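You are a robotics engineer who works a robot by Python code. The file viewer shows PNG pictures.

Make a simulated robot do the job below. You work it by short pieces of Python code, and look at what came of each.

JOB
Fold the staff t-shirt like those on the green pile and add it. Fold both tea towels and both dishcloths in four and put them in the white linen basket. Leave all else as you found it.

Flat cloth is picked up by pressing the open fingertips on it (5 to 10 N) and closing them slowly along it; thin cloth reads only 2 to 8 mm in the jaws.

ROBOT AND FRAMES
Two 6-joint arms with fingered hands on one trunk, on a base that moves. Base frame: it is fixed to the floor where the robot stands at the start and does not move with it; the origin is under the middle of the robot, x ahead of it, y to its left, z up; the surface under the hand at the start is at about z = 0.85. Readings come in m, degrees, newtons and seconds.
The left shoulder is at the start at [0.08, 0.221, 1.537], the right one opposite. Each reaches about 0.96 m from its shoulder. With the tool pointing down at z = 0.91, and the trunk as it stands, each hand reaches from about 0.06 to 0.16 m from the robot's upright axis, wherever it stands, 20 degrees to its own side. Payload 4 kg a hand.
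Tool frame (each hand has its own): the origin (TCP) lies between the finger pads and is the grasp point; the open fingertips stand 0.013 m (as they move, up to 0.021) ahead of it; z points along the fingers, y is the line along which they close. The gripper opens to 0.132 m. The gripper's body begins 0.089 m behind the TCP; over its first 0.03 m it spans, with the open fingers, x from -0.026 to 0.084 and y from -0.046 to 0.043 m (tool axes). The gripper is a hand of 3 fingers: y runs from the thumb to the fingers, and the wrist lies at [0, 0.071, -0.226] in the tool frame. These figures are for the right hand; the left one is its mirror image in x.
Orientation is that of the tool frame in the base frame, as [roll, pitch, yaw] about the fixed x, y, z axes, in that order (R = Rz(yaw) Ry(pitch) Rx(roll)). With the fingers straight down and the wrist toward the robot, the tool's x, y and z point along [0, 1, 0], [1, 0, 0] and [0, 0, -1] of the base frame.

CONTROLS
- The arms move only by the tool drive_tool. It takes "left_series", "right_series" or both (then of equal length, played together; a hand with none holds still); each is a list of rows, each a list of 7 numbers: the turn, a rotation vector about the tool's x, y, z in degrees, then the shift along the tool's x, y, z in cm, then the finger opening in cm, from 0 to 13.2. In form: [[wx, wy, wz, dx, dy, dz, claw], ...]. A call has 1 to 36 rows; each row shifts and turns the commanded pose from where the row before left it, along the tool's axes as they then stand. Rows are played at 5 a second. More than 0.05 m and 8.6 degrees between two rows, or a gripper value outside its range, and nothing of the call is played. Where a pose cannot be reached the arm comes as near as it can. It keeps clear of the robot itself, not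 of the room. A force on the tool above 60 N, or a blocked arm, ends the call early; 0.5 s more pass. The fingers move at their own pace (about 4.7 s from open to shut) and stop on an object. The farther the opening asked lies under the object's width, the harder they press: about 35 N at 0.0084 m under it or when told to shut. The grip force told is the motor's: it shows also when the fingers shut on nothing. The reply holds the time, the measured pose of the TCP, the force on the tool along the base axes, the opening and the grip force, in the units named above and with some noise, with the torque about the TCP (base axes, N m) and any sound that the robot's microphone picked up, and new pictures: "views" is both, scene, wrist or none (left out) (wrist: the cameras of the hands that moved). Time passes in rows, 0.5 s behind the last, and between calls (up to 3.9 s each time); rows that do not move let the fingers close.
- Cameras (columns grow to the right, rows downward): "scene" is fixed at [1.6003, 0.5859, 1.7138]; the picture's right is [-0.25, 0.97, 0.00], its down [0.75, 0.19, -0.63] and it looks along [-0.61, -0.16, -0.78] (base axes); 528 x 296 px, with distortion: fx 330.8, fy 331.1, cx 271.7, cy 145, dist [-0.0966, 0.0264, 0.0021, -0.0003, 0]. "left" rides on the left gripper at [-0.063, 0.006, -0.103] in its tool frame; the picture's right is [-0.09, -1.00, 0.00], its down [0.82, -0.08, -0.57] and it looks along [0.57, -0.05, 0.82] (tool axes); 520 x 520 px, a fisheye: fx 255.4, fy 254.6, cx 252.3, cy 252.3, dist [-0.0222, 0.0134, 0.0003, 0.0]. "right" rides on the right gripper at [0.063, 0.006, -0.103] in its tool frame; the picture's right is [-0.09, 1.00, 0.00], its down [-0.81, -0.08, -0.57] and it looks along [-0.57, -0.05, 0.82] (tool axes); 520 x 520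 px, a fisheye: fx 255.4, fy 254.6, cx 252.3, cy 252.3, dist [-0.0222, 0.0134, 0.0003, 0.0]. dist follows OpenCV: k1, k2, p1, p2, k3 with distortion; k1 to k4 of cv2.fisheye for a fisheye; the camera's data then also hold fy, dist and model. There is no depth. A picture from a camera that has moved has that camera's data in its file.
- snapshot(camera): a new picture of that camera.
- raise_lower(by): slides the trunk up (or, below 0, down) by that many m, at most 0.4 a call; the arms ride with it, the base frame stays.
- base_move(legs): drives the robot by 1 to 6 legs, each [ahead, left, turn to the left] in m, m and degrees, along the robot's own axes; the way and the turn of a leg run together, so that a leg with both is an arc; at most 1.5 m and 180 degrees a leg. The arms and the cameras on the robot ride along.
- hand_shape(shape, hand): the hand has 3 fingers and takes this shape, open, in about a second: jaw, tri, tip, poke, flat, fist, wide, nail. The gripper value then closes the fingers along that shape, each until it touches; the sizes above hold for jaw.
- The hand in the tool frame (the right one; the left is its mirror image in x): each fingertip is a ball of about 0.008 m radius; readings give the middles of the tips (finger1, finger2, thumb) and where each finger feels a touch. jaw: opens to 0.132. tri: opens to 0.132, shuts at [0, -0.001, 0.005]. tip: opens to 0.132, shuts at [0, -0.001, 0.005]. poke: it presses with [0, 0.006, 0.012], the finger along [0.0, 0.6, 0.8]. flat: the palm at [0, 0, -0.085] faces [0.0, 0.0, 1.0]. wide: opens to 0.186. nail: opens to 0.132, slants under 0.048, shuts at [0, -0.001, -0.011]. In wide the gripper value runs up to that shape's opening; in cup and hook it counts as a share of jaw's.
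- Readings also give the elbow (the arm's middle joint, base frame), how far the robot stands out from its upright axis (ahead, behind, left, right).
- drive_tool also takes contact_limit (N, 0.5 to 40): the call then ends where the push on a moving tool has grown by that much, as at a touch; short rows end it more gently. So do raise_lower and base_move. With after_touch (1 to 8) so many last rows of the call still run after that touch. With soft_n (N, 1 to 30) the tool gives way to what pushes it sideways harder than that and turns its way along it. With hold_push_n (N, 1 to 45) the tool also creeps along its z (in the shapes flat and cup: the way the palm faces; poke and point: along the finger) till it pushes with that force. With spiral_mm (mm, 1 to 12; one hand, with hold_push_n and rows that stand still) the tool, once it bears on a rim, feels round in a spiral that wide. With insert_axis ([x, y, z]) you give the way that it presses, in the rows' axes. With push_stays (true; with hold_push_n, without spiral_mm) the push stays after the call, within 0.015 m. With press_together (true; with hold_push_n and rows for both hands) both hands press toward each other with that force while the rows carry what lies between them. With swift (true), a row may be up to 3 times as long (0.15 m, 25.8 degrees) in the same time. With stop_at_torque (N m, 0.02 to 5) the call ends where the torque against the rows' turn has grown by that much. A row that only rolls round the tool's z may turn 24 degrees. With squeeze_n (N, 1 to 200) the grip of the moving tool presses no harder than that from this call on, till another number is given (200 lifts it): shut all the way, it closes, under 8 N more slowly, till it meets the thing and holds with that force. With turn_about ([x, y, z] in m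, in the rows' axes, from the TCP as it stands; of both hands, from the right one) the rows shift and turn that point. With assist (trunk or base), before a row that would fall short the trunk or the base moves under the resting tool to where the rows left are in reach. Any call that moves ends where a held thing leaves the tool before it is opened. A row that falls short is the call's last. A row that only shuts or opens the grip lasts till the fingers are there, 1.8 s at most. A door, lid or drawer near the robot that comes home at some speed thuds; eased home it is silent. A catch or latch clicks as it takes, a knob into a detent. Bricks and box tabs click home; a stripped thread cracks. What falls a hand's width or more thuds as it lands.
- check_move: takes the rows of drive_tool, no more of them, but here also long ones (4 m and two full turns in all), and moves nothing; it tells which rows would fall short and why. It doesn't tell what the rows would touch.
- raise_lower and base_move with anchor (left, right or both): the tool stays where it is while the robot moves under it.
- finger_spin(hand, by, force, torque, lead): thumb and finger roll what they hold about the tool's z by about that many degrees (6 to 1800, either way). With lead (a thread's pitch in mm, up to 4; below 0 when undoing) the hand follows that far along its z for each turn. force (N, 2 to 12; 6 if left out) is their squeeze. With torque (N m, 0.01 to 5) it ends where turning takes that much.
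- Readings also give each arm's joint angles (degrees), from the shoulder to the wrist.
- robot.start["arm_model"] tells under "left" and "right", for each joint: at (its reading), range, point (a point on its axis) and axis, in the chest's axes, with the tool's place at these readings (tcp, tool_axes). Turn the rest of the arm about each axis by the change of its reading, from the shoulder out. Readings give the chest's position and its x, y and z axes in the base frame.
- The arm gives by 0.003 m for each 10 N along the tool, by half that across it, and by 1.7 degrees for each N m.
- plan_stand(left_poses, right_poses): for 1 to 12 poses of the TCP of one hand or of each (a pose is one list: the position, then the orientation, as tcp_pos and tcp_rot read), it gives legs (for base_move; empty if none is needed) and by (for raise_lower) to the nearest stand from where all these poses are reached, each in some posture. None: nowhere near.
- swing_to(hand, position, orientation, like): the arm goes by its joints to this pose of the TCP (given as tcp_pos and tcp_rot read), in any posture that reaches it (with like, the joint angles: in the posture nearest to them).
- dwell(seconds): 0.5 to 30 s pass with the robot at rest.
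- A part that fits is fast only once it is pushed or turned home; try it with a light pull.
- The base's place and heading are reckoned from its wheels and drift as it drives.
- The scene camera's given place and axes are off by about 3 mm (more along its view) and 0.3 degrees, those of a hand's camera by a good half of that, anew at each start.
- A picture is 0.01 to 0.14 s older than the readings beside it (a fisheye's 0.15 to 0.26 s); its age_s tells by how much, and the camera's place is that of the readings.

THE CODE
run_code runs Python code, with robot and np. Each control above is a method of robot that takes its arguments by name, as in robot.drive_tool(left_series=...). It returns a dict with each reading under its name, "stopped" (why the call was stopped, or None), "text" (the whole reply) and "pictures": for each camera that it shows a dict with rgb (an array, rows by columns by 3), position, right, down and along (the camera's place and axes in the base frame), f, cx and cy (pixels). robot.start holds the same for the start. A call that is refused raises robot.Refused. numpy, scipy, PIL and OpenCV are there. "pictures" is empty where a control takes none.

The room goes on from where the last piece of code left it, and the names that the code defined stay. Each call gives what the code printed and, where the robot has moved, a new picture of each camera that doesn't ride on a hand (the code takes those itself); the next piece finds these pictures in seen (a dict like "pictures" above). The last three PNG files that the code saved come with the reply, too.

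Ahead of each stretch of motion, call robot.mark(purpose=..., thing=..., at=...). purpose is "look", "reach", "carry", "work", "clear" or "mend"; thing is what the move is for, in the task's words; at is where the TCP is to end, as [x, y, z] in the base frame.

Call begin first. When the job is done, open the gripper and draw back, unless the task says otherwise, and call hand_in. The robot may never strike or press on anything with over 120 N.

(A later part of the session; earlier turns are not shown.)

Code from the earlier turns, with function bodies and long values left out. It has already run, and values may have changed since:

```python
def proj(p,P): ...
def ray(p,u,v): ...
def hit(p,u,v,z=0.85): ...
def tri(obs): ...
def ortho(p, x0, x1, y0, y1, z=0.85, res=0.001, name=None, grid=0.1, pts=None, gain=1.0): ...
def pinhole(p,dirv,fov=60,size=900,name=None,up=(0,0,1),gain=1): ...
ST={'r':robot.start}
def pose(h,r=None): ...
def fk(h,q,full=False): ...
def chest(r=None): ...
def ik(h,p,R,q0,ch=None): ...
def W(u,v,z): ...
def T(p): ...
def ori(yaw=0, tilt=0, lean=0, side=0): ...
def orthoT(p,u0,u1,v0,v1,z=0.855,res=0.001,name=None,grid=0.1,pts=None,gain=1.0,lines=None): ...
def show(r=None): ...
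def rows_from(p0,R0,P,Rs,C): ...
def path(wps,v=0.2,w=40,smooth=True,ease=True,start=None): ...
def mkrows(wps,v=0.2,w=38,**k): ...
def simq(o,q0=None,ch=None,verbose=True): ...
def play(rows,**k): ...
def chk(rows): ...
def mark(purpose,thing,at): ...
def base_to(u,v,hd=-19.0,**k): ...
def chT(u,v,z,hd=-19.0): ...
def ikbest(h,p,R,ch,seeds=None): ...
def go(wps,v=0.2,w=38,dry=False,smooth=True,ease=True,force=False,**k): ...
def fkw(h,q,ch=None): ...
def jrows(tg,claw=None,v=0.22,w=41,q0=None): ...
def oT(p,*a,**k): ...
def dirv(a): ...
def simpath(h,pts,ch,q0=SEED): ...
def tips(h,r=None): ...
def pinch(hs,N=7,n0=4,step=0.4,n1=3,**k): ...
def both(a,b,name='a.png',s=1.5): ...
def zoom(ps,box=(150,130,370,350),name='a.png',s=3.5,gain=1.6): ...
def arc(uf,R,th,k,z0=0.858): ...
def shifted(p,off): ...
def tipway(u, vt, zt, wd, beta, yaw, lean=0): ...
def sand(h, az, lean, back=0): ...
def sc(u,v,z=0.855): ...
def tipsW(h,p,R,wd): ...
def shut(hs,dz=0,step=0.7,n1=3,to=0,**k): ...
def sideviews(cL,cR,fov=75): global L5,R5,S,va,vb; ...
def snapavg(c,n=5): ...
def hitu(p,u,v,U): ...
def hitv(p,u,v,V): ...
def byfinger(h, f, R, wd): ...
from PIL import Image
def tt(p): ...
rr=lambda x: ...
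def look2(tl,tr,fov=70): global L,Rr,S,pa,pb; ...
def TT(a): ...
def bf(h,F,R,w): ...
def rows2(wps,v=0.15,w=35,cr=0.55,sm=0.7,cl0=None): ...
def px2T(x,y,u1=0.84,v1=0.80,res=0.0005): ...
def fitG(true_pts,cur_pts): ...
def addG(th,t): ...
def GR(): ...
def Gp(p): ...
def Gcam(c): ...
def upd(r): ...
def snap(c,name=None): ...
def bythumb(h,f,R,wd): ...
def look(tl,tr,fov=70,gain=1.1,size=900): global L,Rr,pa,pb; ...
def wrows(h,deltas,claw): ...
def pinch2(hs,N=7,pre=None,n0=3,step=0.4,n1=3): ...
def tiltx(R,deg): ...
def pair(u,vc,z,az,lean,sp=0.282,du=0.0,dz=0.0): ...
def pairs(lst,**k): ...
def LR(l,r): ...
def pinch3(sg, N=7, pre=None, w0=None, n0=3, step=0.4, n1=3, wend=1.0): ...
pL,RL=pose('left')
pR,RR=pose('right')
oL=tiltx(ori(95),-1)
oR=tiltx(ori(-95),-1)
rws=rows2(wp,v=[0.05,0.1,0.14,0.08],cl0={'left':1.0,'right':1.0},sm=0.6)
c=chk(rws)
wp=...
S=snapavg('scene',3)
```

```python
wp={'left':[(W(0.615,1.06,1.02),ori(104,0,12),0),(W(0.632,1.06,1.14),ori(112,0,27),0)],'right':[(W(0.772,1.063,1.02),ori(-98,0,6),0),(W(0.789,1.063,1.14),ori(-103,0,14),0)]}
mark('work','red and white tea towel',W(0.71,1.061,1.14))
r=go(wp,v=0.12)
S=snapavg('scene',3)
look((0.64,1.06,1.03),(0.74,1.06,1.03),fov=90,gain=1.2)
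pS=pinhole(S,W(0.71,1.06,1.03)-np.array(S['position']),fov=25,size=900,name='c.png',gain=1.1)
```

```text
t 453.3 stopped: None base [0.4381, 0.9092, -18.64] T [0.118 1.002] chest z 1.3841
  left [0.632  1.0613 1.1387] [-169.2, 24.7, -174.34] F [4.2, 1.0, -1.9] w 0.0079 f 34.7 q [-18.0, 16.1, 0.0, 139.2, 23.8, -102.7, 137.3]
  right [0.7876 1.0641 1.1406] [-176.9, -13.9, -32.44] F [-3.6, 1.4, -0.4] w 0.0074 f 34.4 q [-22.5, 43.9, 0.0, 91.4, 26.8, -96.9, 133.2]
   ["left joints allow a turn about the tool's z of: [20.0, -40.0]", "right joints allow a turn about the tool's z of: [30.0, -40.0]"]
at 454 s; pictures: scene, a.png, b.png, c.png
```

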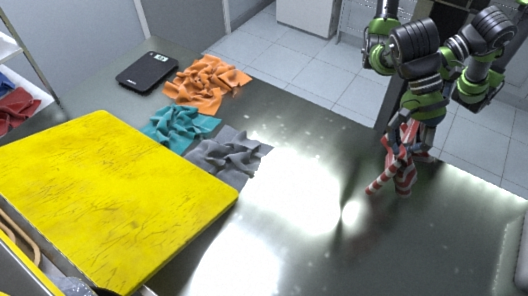

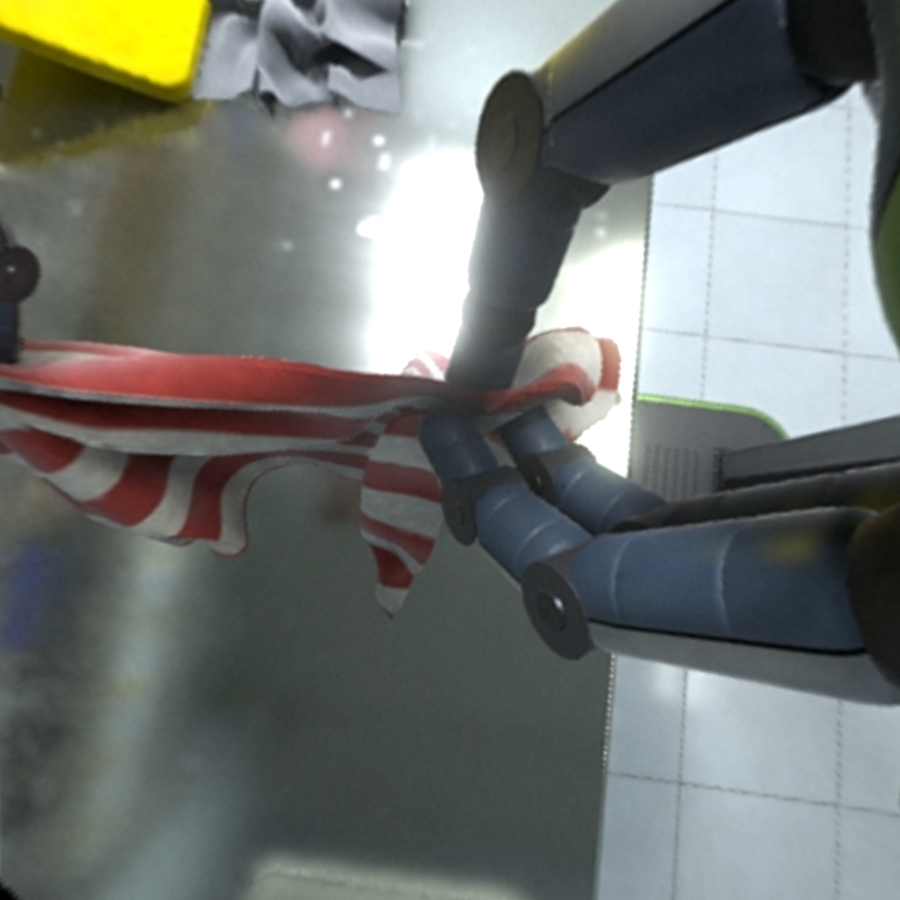

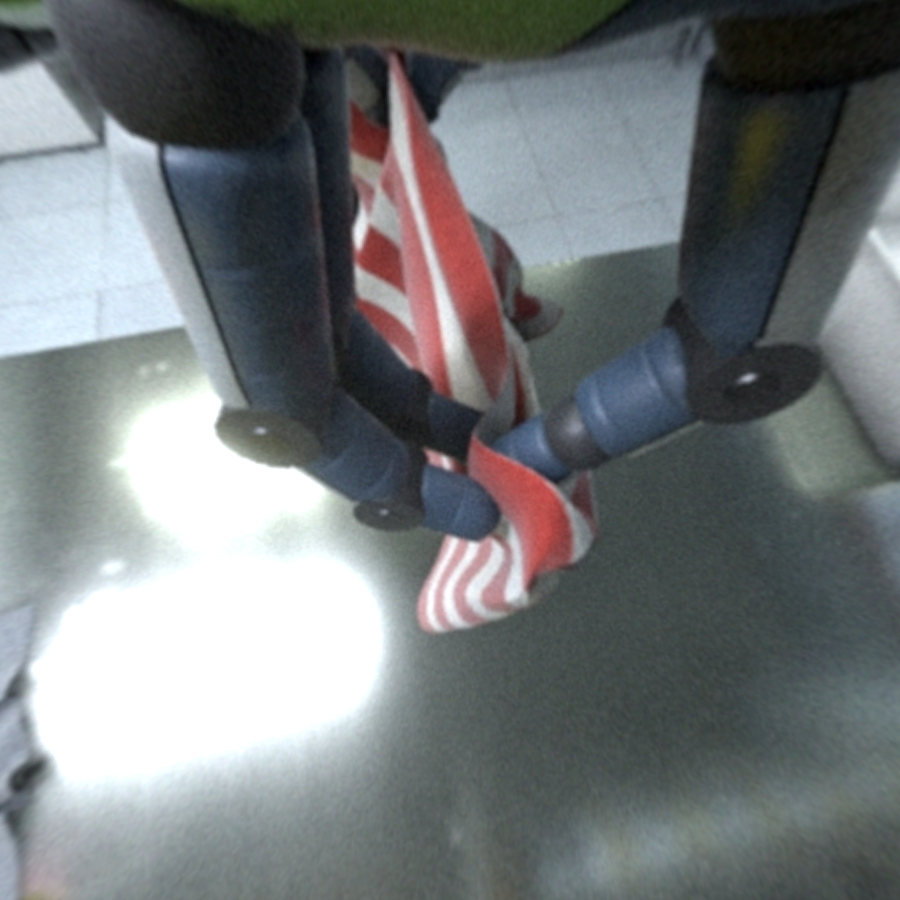

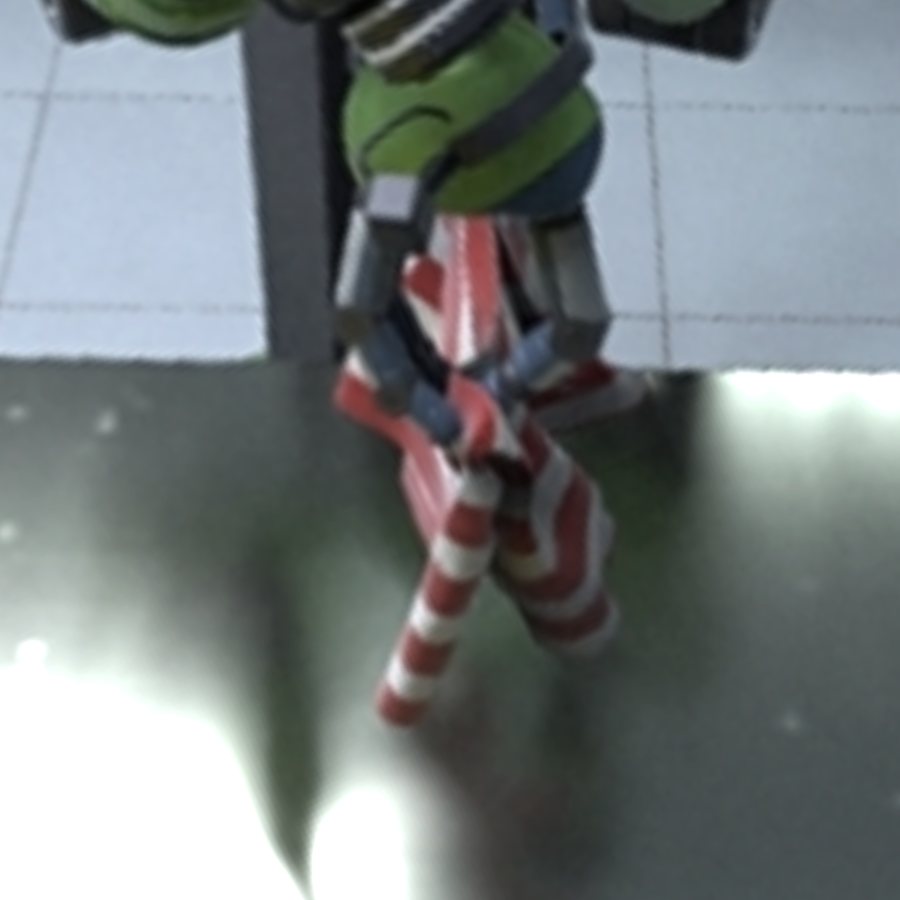

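```python
wp={'left':[(W(0.634,1.10,1.175),ori(114,0,30),0)],'right':[(W(0.788,1.102,1.175),ori(-104,0,16),0)]}
mark('carry','red and white tea towel',W(0.65,1.76,1.175))
r=go(wp,v=0.12)
r=base_to(0.058,1.66)
L=snap('left'); Rr=snap('right')
orthoT(L,0.42,0.9,1.42,1.94,z=0.95,res=0.0007,name='a.png',grid=0.02)
orthoT(Rr,0.42,0.9,1.42,1.94,z=0.95,res=0.0007,name='b.png',grid=0.02)
print(tt(L['position']),tt(Rr['position']))
```

```text
t 455.5 stopped: None base [0.4381, 0.9092, -18.64] T [0.118 1.002] chest z 1.3841
  left [0.634  1.1    1.1748] [-166.6, 27.2, -171.84] F [3.3, 0.2, -1.8] w 0.0079 f 35.0 q [-11.5, 19.1, 0.0, 143.3, 28.5, -106.7, 137.4]
  right [0.7879 1.1018 1.1752] [-176.1, -15.6, -33.64] F [-2.4, 0.5, -0.4] w 0.0074 f 35.2 q [-26.3, 48.1, 0.0, 89.5, 23.4, -96.0, 136.1]
   ["left joints allow a turn about the tool's z of: [10.0, -40.0]", "right joints allow a turn about the tool's z of: [30.0, -40.0]"]
t 459.3 stopped: None base [0.5939, 1.5433, -18.84] T [0.059 1.653] chest z 1.3842
  left [0.5739 1.7532 1.175 ] [-166.5, 27.2, -171.74] F [3.3, 1.0, -1.4] w 0.0079 f 34.8 q [-11.7, 19.2, 0.0, 143.2, 28.3, -106.7, 137.4]
  right [0.7277 1.7548 1.1751] [-176.2, -15.7, -33.64] F [-1.9, 0.6, 0.7] w 0.0074 f 35.4 q [-26.2, 48.0, 0.0, 89.6, 23.5, -96.0, 136.1]
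[0.571 1.782 1.291] [0.756 1.73  1.289]
at 460 s; pictures: scene, a.png, b.png
```

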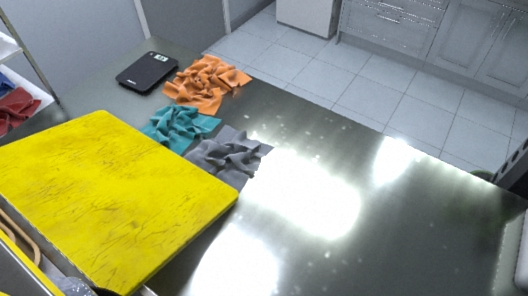

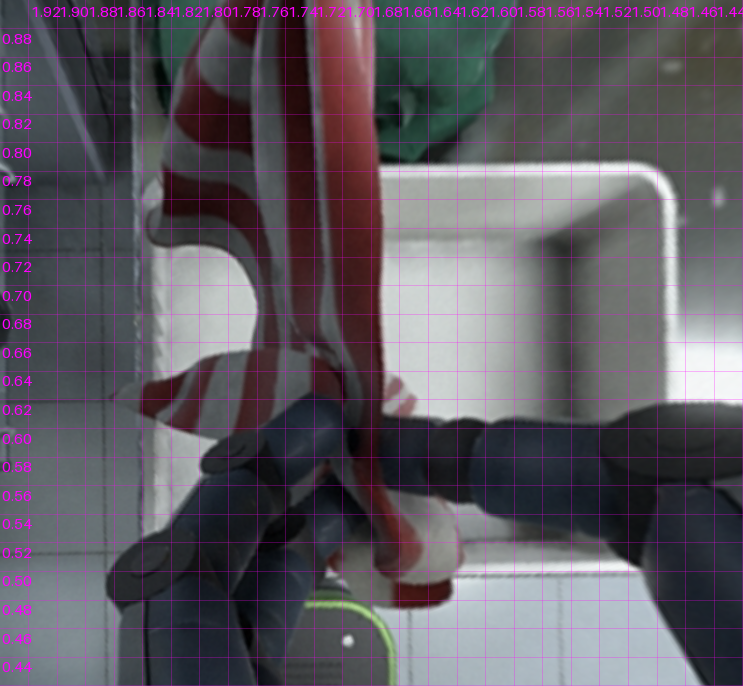

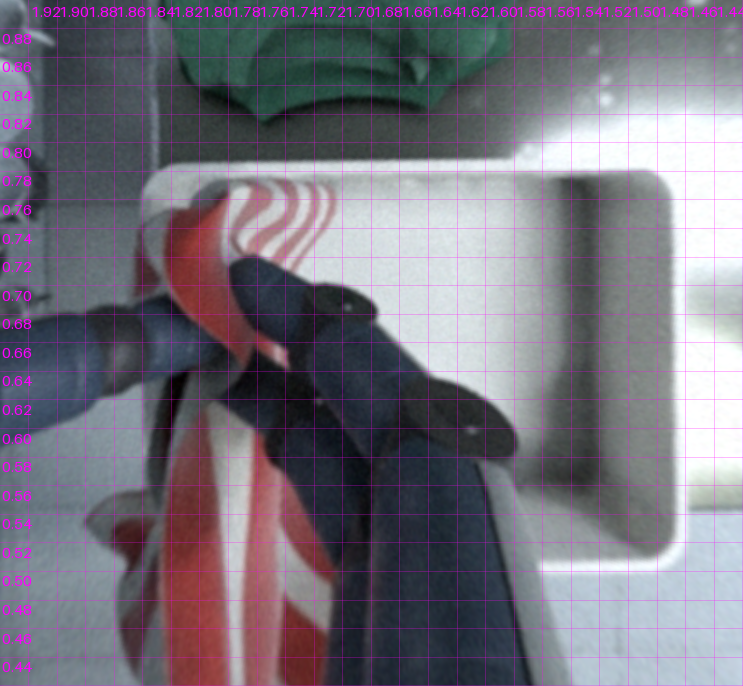

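```python
for z in (0.97,0.99,1.01): print(z,[tt(hit(pS,x,y,z)) for x,y in [(400,722),(337,400),(590,655),(615,520),(640,390)]])
pa=pinhole(L,W(0.62,1.74,0.98)-np.array(L['position']),fov=80,size=900,name='a.png',gain=1.3)
pb=pinhole(Rr,W(0.65,1.74,0.98)-np.array(Rr['position']),fov=80,size=900,name='b.png',gain=1.1)
```

```text
0.97 [array([0.817, 1.041, 0.97 ]), array([0.624, 1.001, 0.97 ]), array([0.779, 1.125, 0.97 ]), array([0.699, 1.138, 0.97 ]), array([0.613, 1.154, 0.97 ])]
0.99 [array([0.831, 1.042, 0.99 ]), array([0.643, 1.003, 0.99 ]), array([0.793, 1.124, 0.99 ]), array([0.716, 1.137, 0.99 ]), array([0.632, 1.152, 0.99 ])]
1.01 [array([0.844, 1.043, 1.01 ]), array([0.661, 1.005, 1.01 ]), array([0.808, 1.122, 1.01 ]), array([0.733, 1.135, 1.01 ]), array([0.651, 1.149, 1.01 ])]
at 460 s; pictures: a.png, b.png
```

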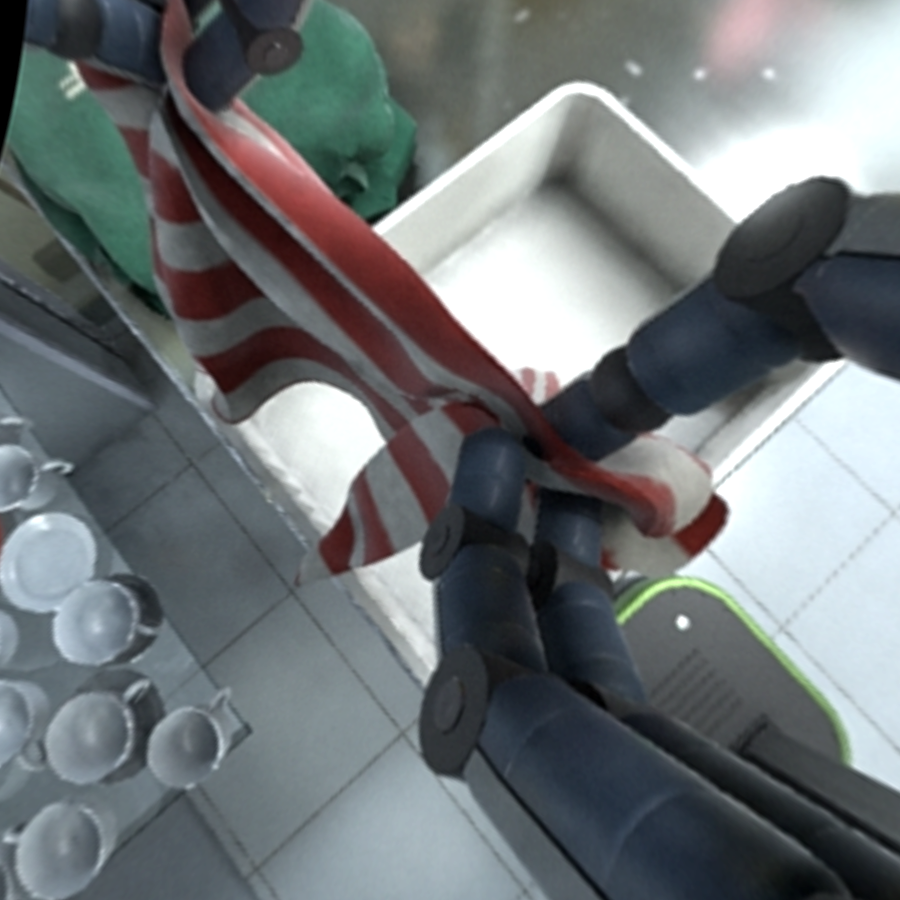

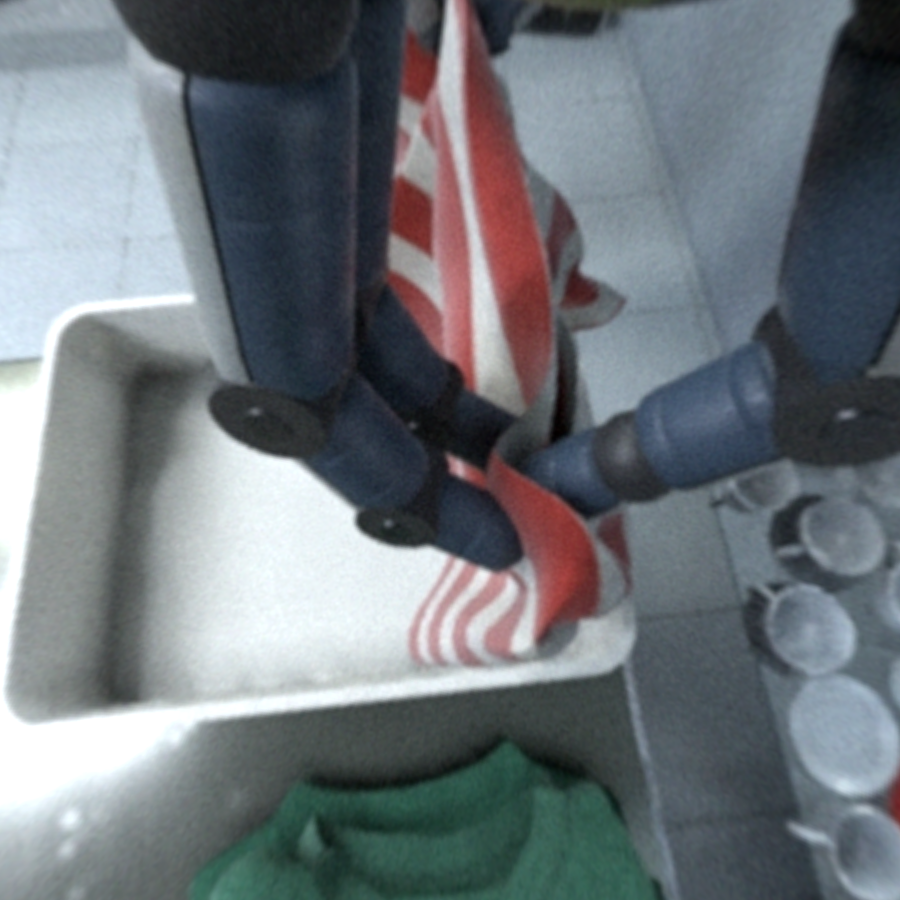

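```python
P=[(1.742,1.10,110,24,-102,12),(1.735,1.028,105,14,-99,8),(1.667,0.997,103,11,-98,6),(1.602,0.947,100,7,-96,4),(1.556,0.906,98,4,-95,3),(1.542,0.889,97,3,-95,3)]
wp={'left':[(W(0.567,v,z),ori(a,0,b),0) for v,z,a,b,c,d in P],'right':[(W(0.720,v+0.002,z),ori(c,0,d),0) for v,z,a,b,c,d in P]}
rws=rows2(wp,v=[0.14,0.12,0.10,0.10,0.09,0.06],sm=0.7); c=chk(rws); print(len(rws['left']))
mark('carry','red and white tea towel',W(0.644,1.543,0.889))
if 'fall short' not in c['text']:
    r=play(rws); show(r)
    L=snap('left'); Rr=snap('right')
    pa=pinhole(L,W(0.60,1.60,0.87)-np.array(L['position']),fov=105,size=900,name='a.png',gain=1.2)
    pb=pinhole(Rr,W(0.68,1.60,0.87)-np.array(Rr['position']),fov=105,size=900,name='b.png',gain=1.1)
```

```text
every row is in reach
left fingertips at the last pose, as now bent (base frame): [[1.048, 1.315, 0.888], [1.024, 1.318, 0.885], [1.034, 1.305, 0.889]]
right fingertips at the last pose, as now bent (base frame): [[1.191, 1.26, 0.886], [1.168, 1.268, 0.884], [1.184, 1.275, 0.887]]
20
t 467.1 stopped: None base [0.5936, 1.5429, -18.84] T [0.059 1.652] chest z 1.3842
  left [0.5675 1.5403 0.8892] [-179.7, 3.1, 167.76] F [0.2, 0.9, 1.2] w 0.0079 f 34.3 q [-33.3, 17.3, 0.0, 92.2, 28.4, -80.2, 131.3]
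  right [0.7201 1.5432 0.8885] [-179.7, -3.0, -23.94] F [-0.1, 0.0, 0.3] w 0.0074 f 35.6 q [-4.0, 29.6, 0.0, 73.2, 39.2, -91.7, 103.0]
   ["left joints allow a turn about the tool's z of: [60.0, -30.0]", "right joints allow a turn about the tool's z of: [50.0, -50.0]"]
at 468 s; pictures: scene, a.png, b.png
```

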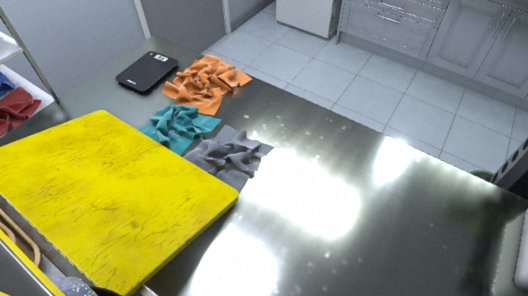

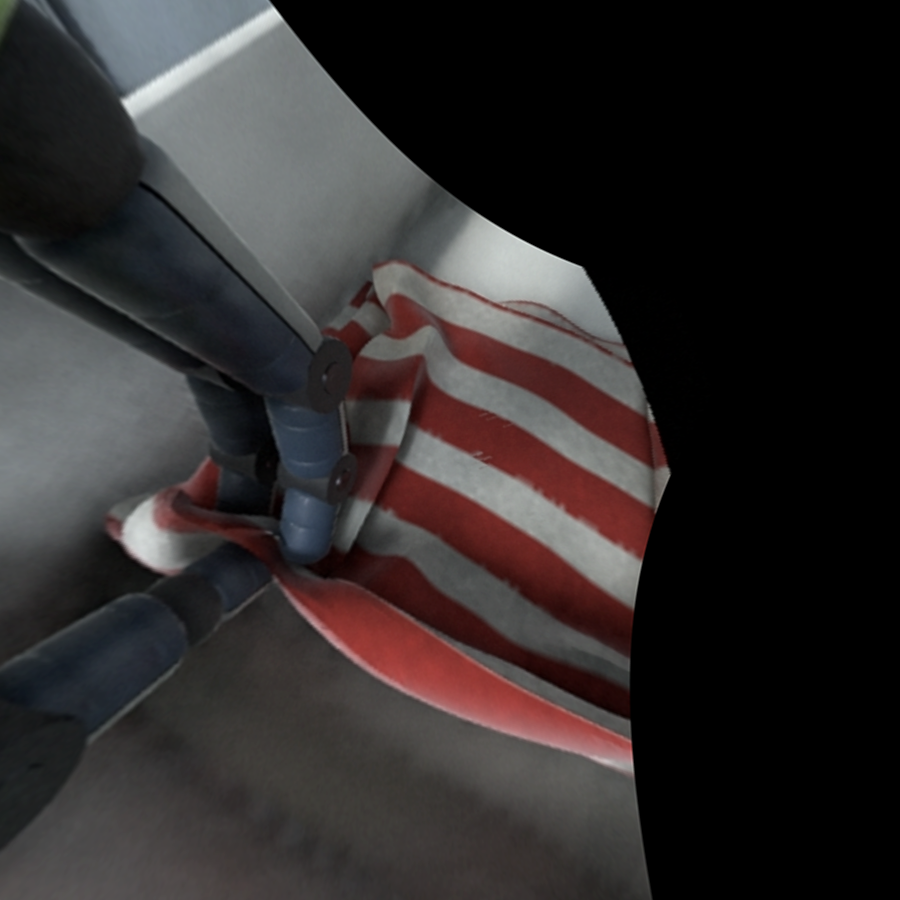

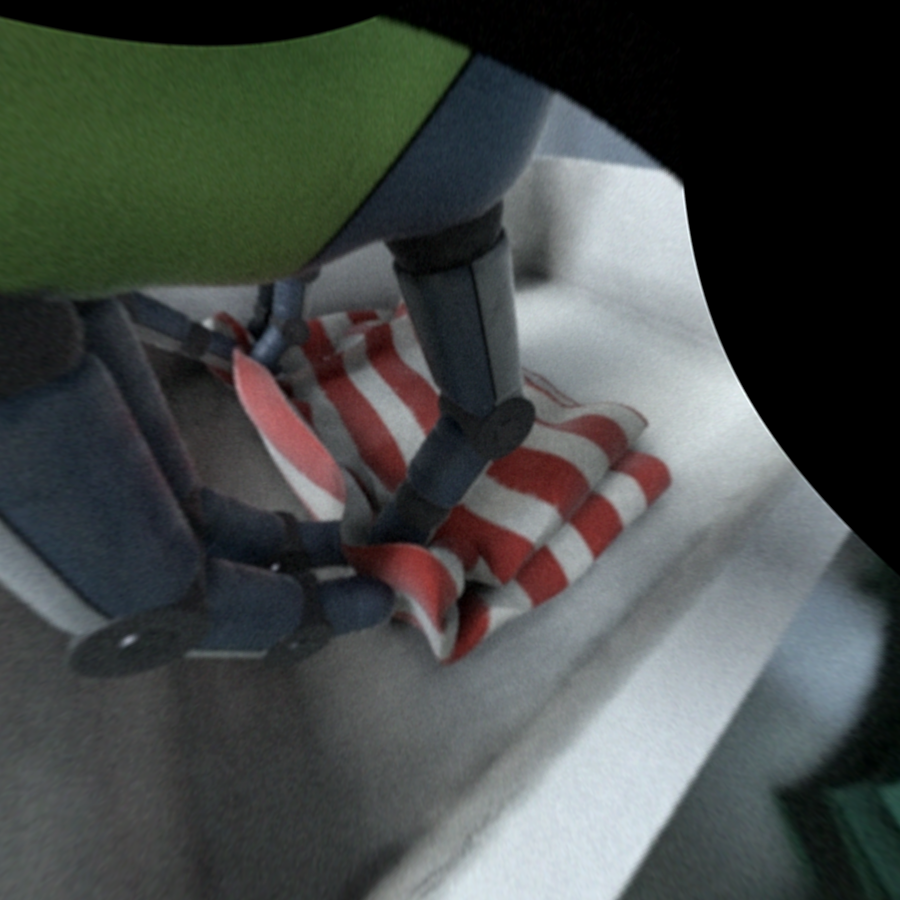

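```python
show(ST['r'])
```

```text
t 467.1 stopped: None base [0.5936, 1.5429, -18.84] T [0.059 1.652] chest z 1.3842
  left [0.5675 1.5403 0.8892] [-179.7, 3.1, 167.76] F [0.2, 0.9, 1.2] w 0.0079 f 34.3 q [-33.3, 17.3, 0.0, 92.2, 28.4, -80.2, 131.3]
  right [0.7201 1.5432 0.8885] [-179.7, -3.0, -23.94] F [-0.1, 0.0, 0.3] w 0.0074 f 35.6 q [-4.0, 29.6, 0.0, 73.2, 39.2, -91.7, 103.0]
   ["left joints allow a turn about the tool's z of: [60.0, -30.0]", "right joints allow a turn about the tool's z of: [50.0, -50.0]"]
at 468 s; pictures: none, as the robot has not moved
```

```python
L=snap('left'); Rr=snap('right'); both(L,Rr,'a.png')
S=snapavg('scene',5); Image.fromarray(S['rgb']).resize((1584,888),Image.LANCZOS).save('b.png')
```

```text
at 468 s; pictures: a.png, b.png
```

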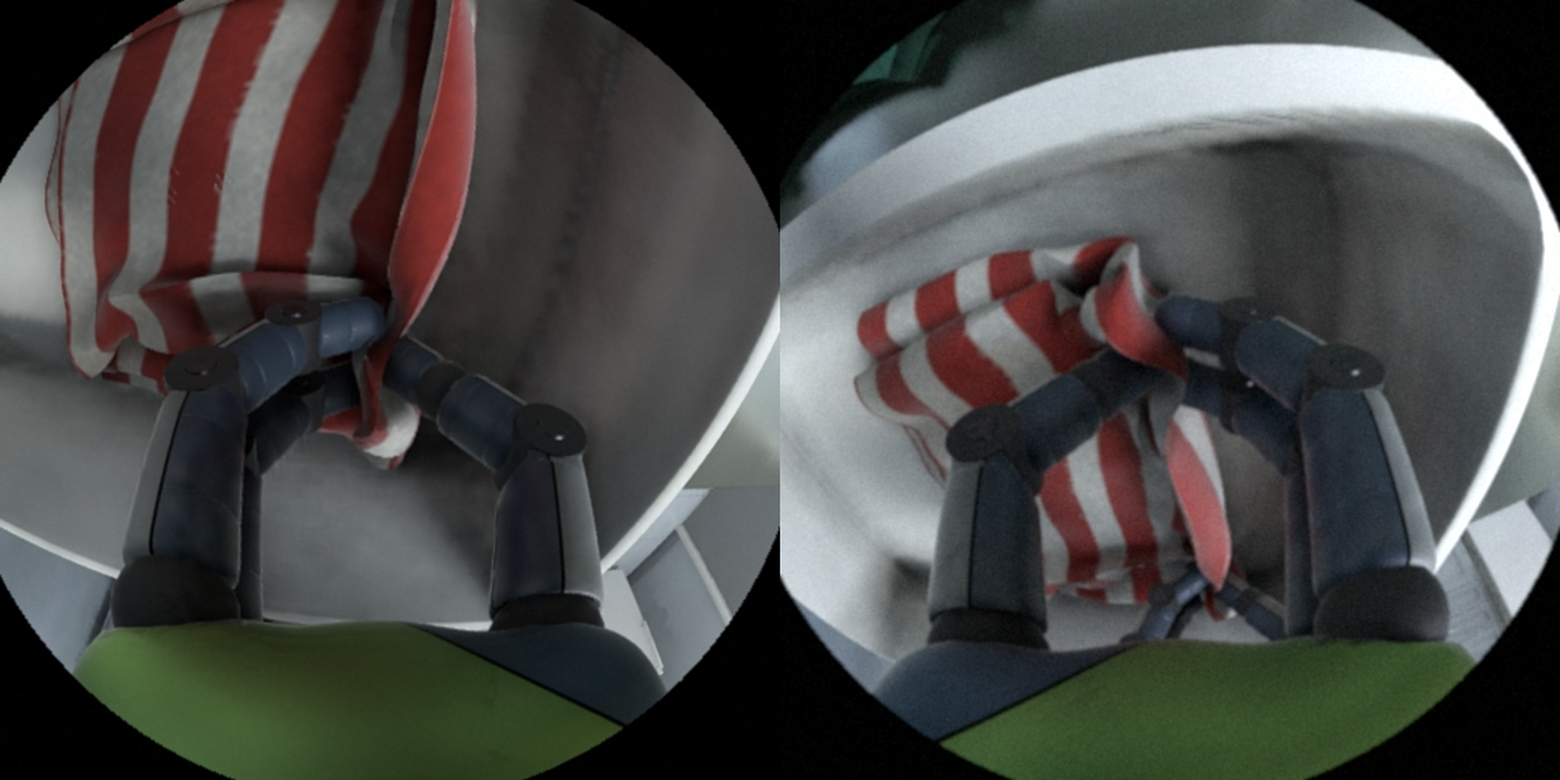

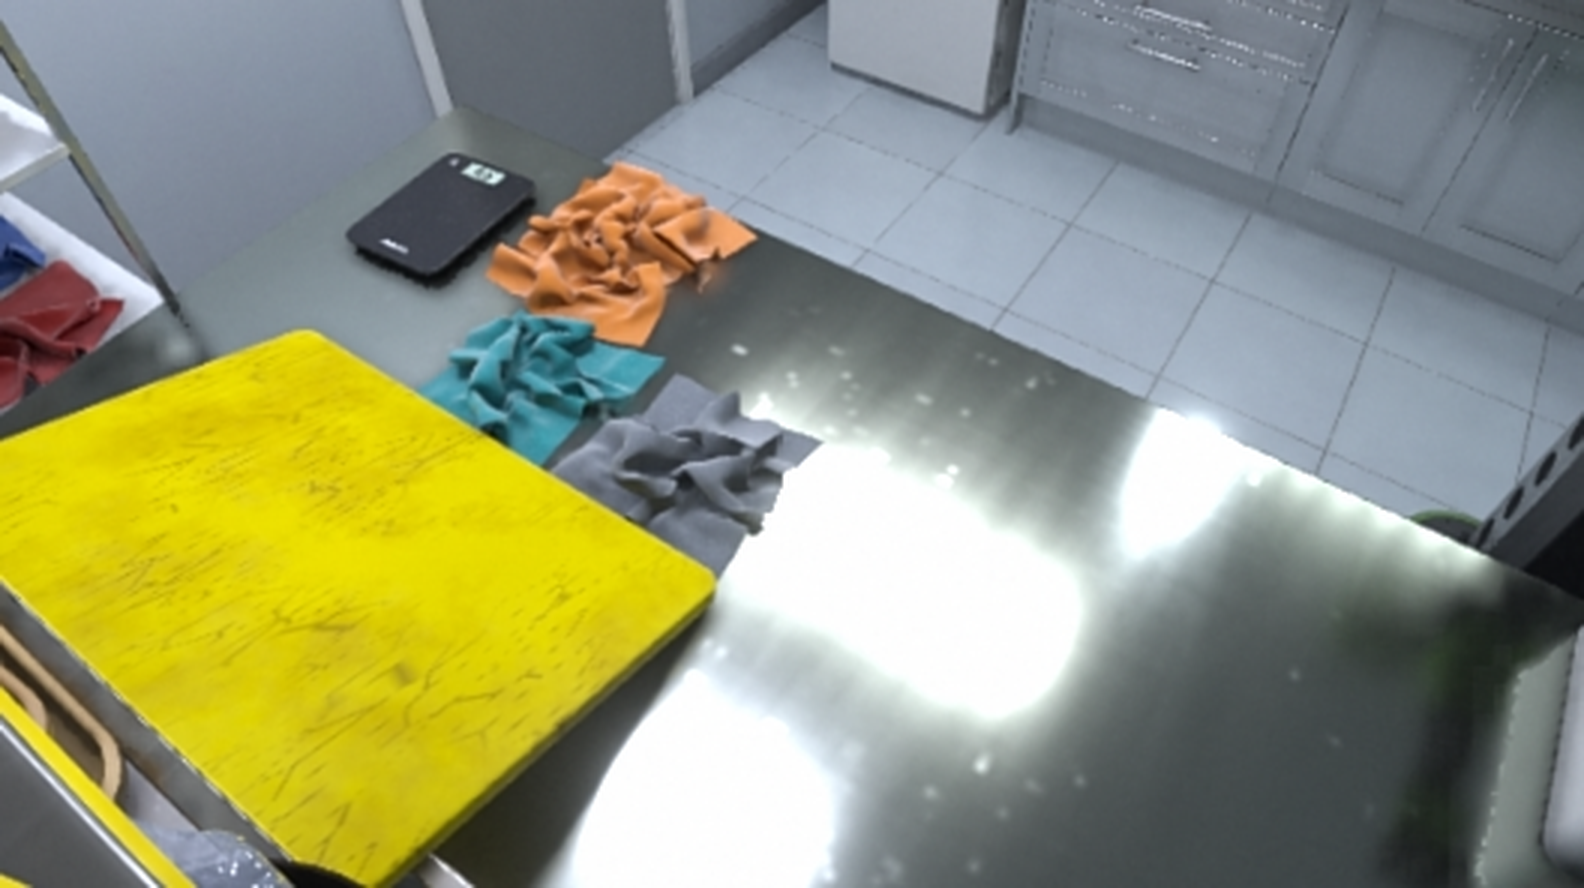

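```python
mark('clear','red tea towel',W(0.5675,1.54,1.07))
Rl=ori(97,0,0); Rr_=ori(-95,0,0)
wps={'left':[(W(0.5675,1.533,0.878),Rl,0),(W(0.5675,1.536,0.878),Rl,2.8),(W(0.5675,1.536,0.879),Rl,2.8),(W(0.5675,1.538,0.93),Rl,2.8),(W(0.5675,1.56,1.07),Rl,2.8)],
     'right':[(W(0.720,1.535,0.8785),Rr_,0),(W(0.720,1.538,0.8785),Rr_,2.8),(W(0.720,1.538,0.8795),Rr_,2.8),(W(0.720,1.54,0.93),Rr_,2.8),(W(0.720,1.56,1.07),Rr_,2.8)]}
rows=rows2(wps,v=[0.03,0.05,0.003,0.08,0.16])
print(len(rows['left'])); c=chk(rows)
if 'fall short' not in c['text']:
    r=play(rows); show(r)
    L=snap('left'); Rr=snap('right'); both(L,Rr,'a.png')
    orthoT(L,0.45,0.85,1.42,1.90,z=0.865,res=0.0006,name='b.png',gain=1.2)
```

```text
18
left hand would fall short: row 17, 18 (row 17: the arm would meet the other arm; short by 0.022 m and 0.0 degrees; another posture of the arm reaches the last pose; with assist the robot looks for a place from which the rows are in reach)
left fingertips at the last pose, as now bent (base frame): [[1.054, 1.333, 1.068], [1.03, 1.336, 1.067], [1.04, 1.324, 1.069]]
right fingertips at the last pose, as now bent (base frame): [[1.196, 1.275, 1.067], [1.173, 1.284, 1.067], [1.189, 1.291, 1.069]]
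at 468 s; pictures: scene
```

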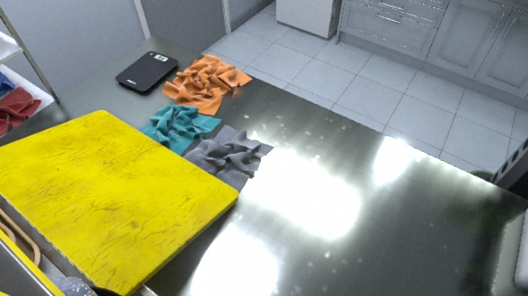

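```python
wps={'left':[(W(0.5675,1.533,0.878),Rl,0),(W(0.5675,1.536,0.878),Rl,2.8),(W(0.5675,1.536,0.879),Rl,2.8),(W(0.5675,1.538,0.93),Rl,2.8),(W(0.562,1.56,0.98),Rl,2.8),(W(0.545,1.72,1.08),ori(115),2.8)],
     'right':[(W(0.720,1.535,0.8785),Rr_,0),(W(0.720,1.538,0.8785),Rr_,2.8),(W(0.720,1.538,0.8795),Rr_,2.8),(W(0.720,1.54,0.93),Rr_,2.8),(W(0.715,1.54,0.985),Rr_,2.8),(W(0.60,1.50,1.08),ori(-115),2.8)]}
rows=rows2(wps,v=[0.03,0.05,0.003,0.08,0.14,0.18])
print(len(rows['left'])); c=chk(rows)
if 'fall short' not in c['text']:
    r=play(rows); show(r)
    L=snap('left'); Rr=snap('right'); both(L,Rr,'a.png')
    orthoT(L,0.45,0.85,1.42,1.90,z=0.865,res=0.0006,name='b.png',gain=1.2)
    orthoT(Rr,0.45,0.85,1.42,1.90,z=0.865,res=0.0006,name='c.png',gain=1.2)
```

```text
21
every row is in reach
left fingertips at the last pose, as now bent (base frame): [[1.075, 1.497, 1.078], [1.052, 1.493, 1.077], [1.065, 1.484, 1.079]]
right fingertips at the last pose, as now bent (base frame): [[1.06, 1.249, 1.076], [1.042, 1.265, 1.076], [1.059, 1.266, 1.078]]
t 473.2 stopped: None base [0.5937, 1.5428, -18.84] T [0.059 1.652] chest z 1.3842
  left [0.5452 1.7204 1.0804] [179.9, -0.2, -173.74] F [0.3, 1.2, 1.0] w 0.0276 f 0.1 q [-13.7, 19.7, 0.0, 126.6, 33.4, -114.5, 151.7]
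  right [0.602  1.5004 1.0782] [-179.6, 0.0, -44.24] F [-0.1, -0.1, -0.6] w 0.0283 f 0.0 q [-0.2, 24.1, 0.0, 118.3, 40.4, -115.5, 142.1]
   ["left joints allow a turn about the tool's z of: [0.0, -30.0]", "right joints allow a turn about the tool's z of: [40.0, 0.0]"]
at 473 s; pictures: scene, a.png, b.png, c.png
```

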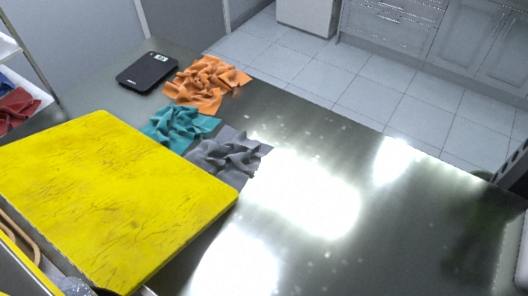

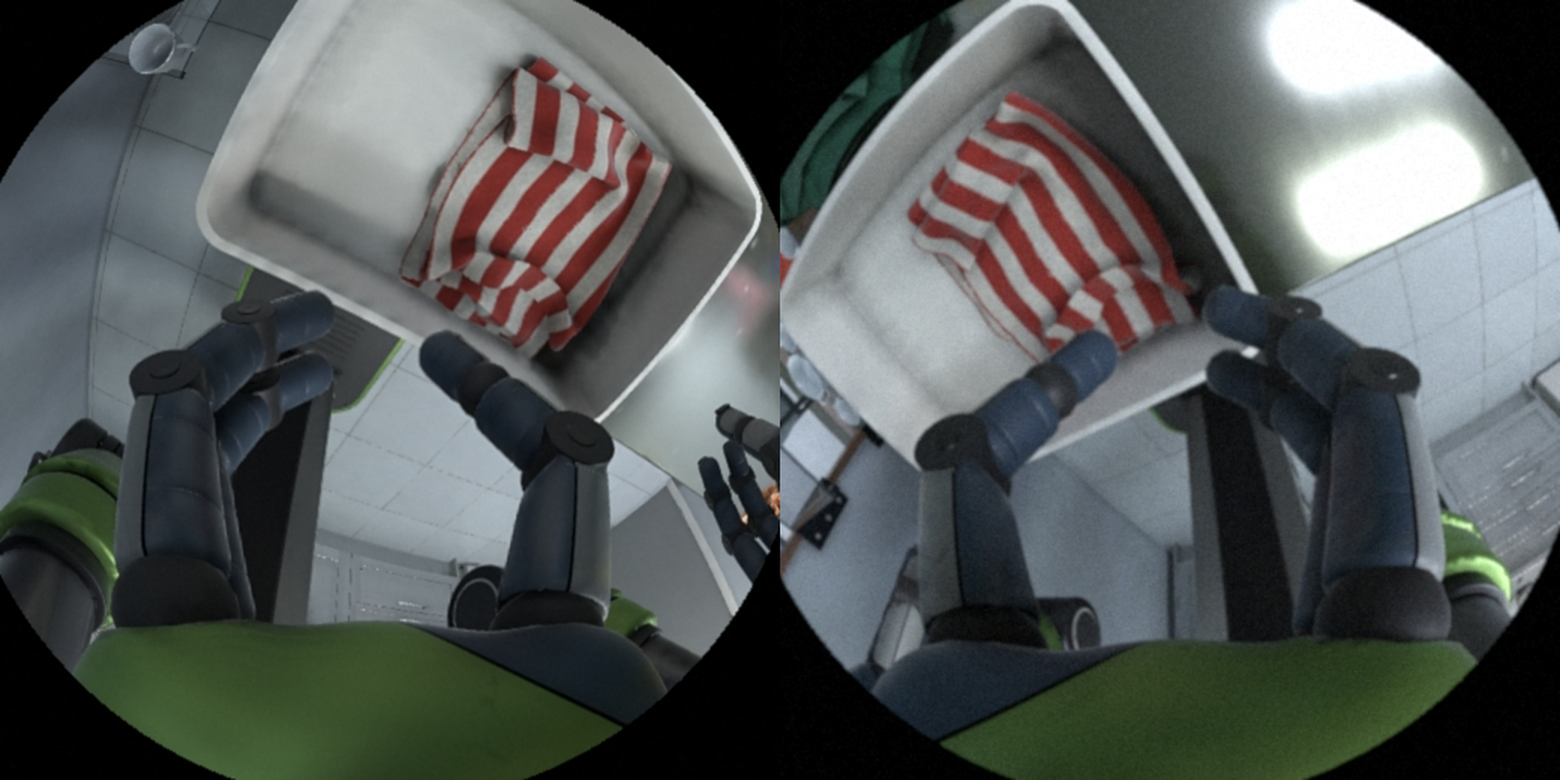

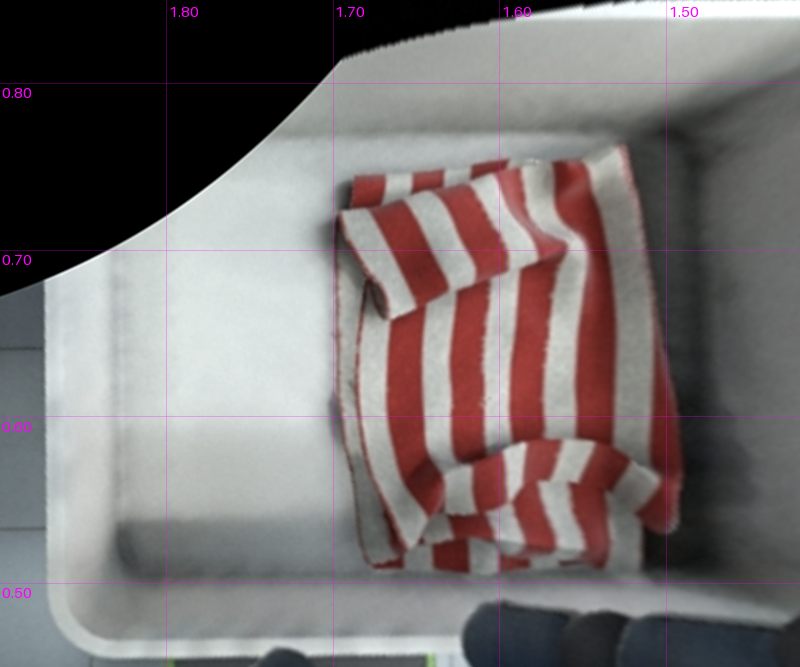

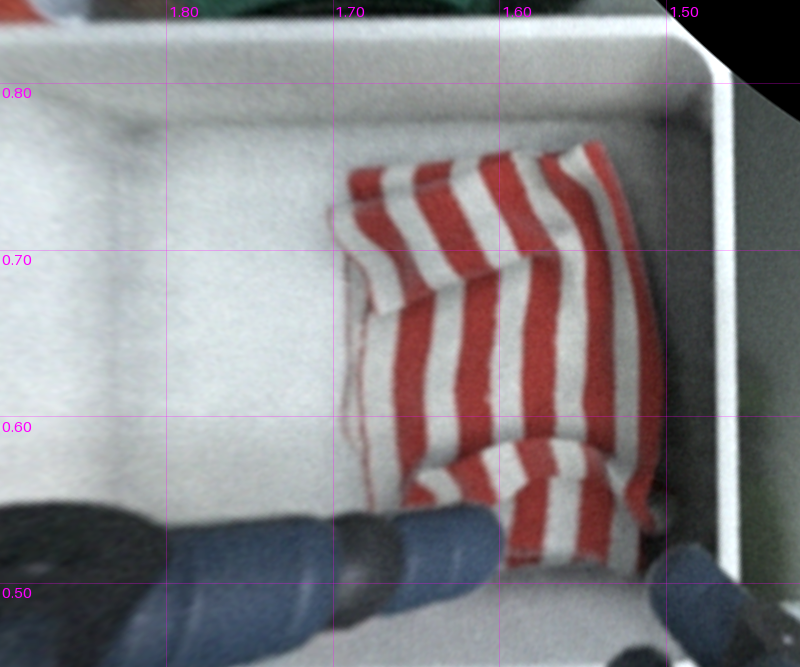

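```python
S=snapavg('scene',8)
orthoT(S,0.42,0.98,0.08,0.78,z=0.856,res=0.0006,name='a.png',gain=1.15,grid=0.05)
pa=pinhole(L,W(0.63,1.6,0.865)-np.array(L['position']),fov=65,size=900,name='b.png',gain=1.2)
```

```text
at 473 s; pictures: a.png, b.png
```

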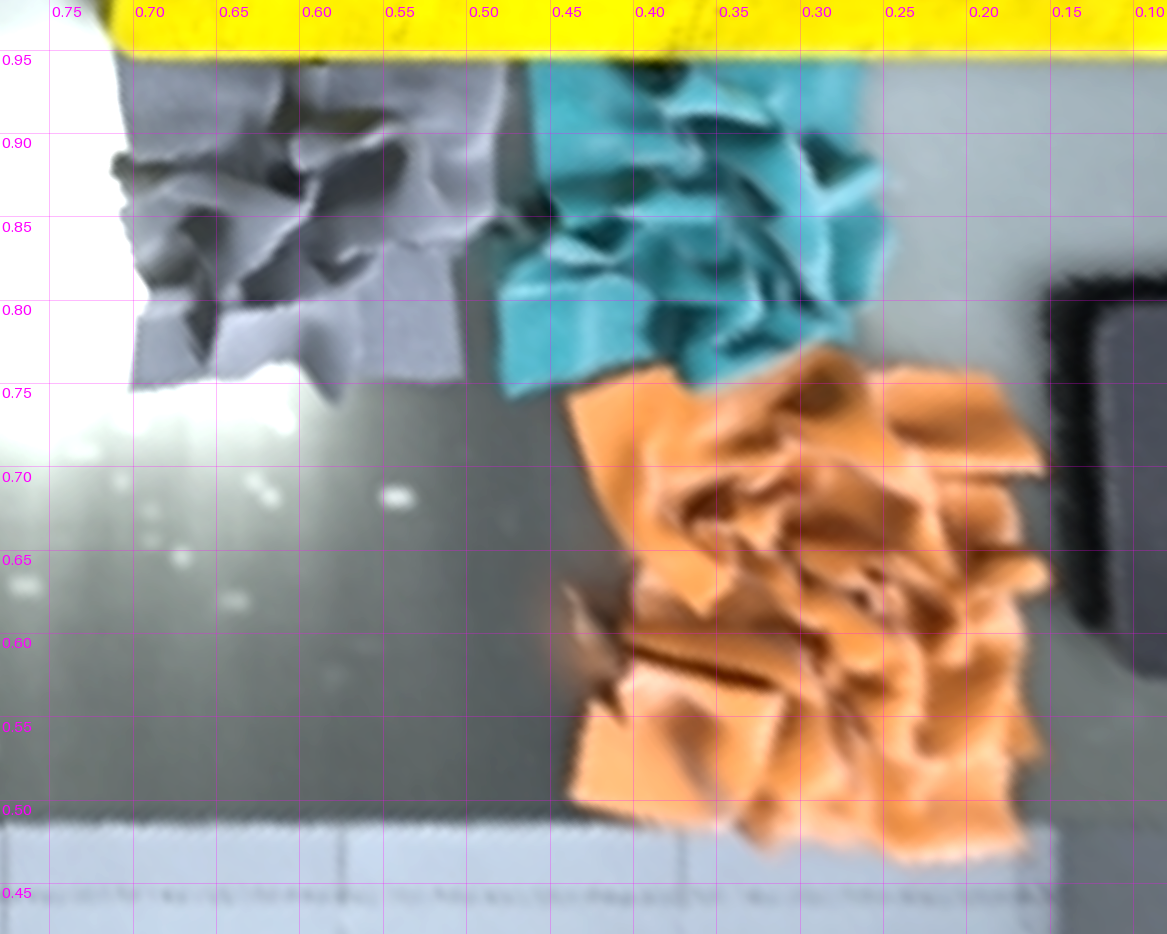

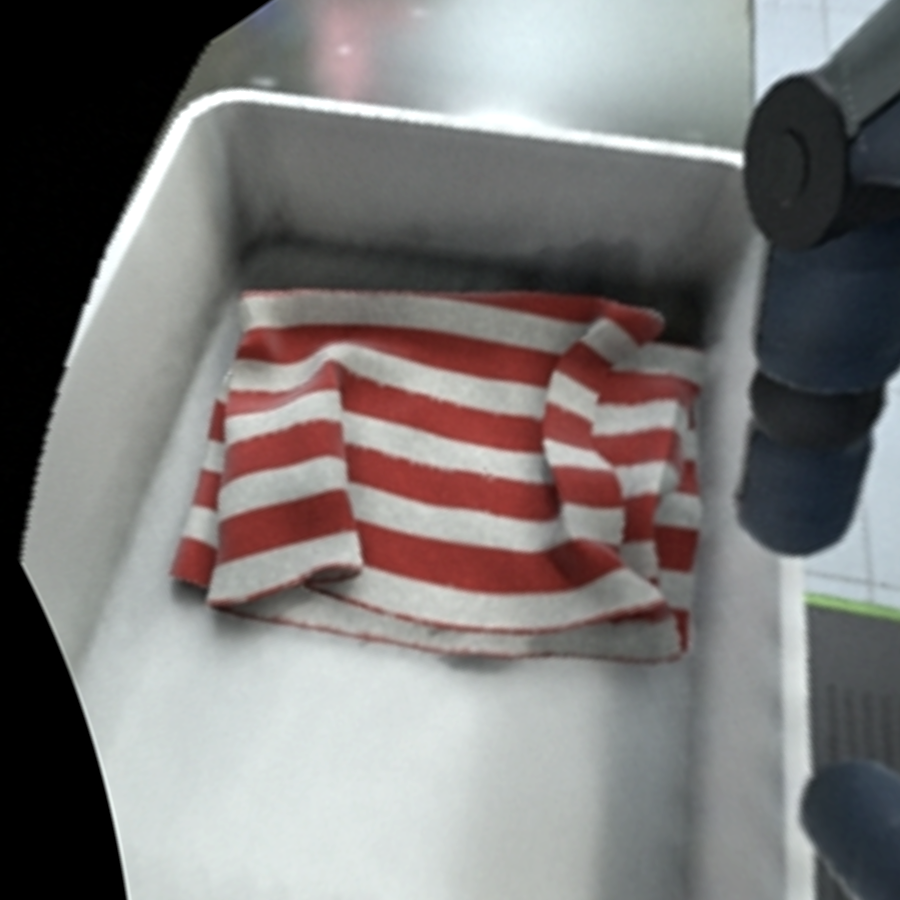

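```python
mark('reach','orange tea towel',W(0.52,0.37,1.08))
r=base_to(0.05,0.30)
L=snapavg('left',3); Rr=snapavg('right',3); both(L,Rr,'a.png')
orthoT(L,0.42,0.82,0.10,0.50,z=0.856,res=0.0005,name='b.png',gain=1.15,grid=0.05)
orthoT(Rr,0.42,0.82,0.10,0.50,z=0.856,res=0.0005,name='c.png',gain=1.15,grid=0.05)
```

```text
t 480.3 stopped: None base [0.1328, 0.279, -18.44] T [0.035 0.307] chest z 1.3842
  left [0.5186 0.3818 1.0802] [179.9, -0.2, -173.34] F [0.4, 1.3, 0.2] w 0.0276 f 0.0 q [-13.8, 19.7, 0.0, 126.6, 33.4, -114.5, 151.7]
  right [0.5771 0.1627 1.0781] [-179.6, -0.1, -43.74] F [0.4, 0.1, -0.8] w 0.0283 f 0.0 q [-0.2, 24.0, 0.0, 118.2, 40.3, -115.4, 142.1]
at 480 s; pictures: scene, a.png, b.png, c.png
```

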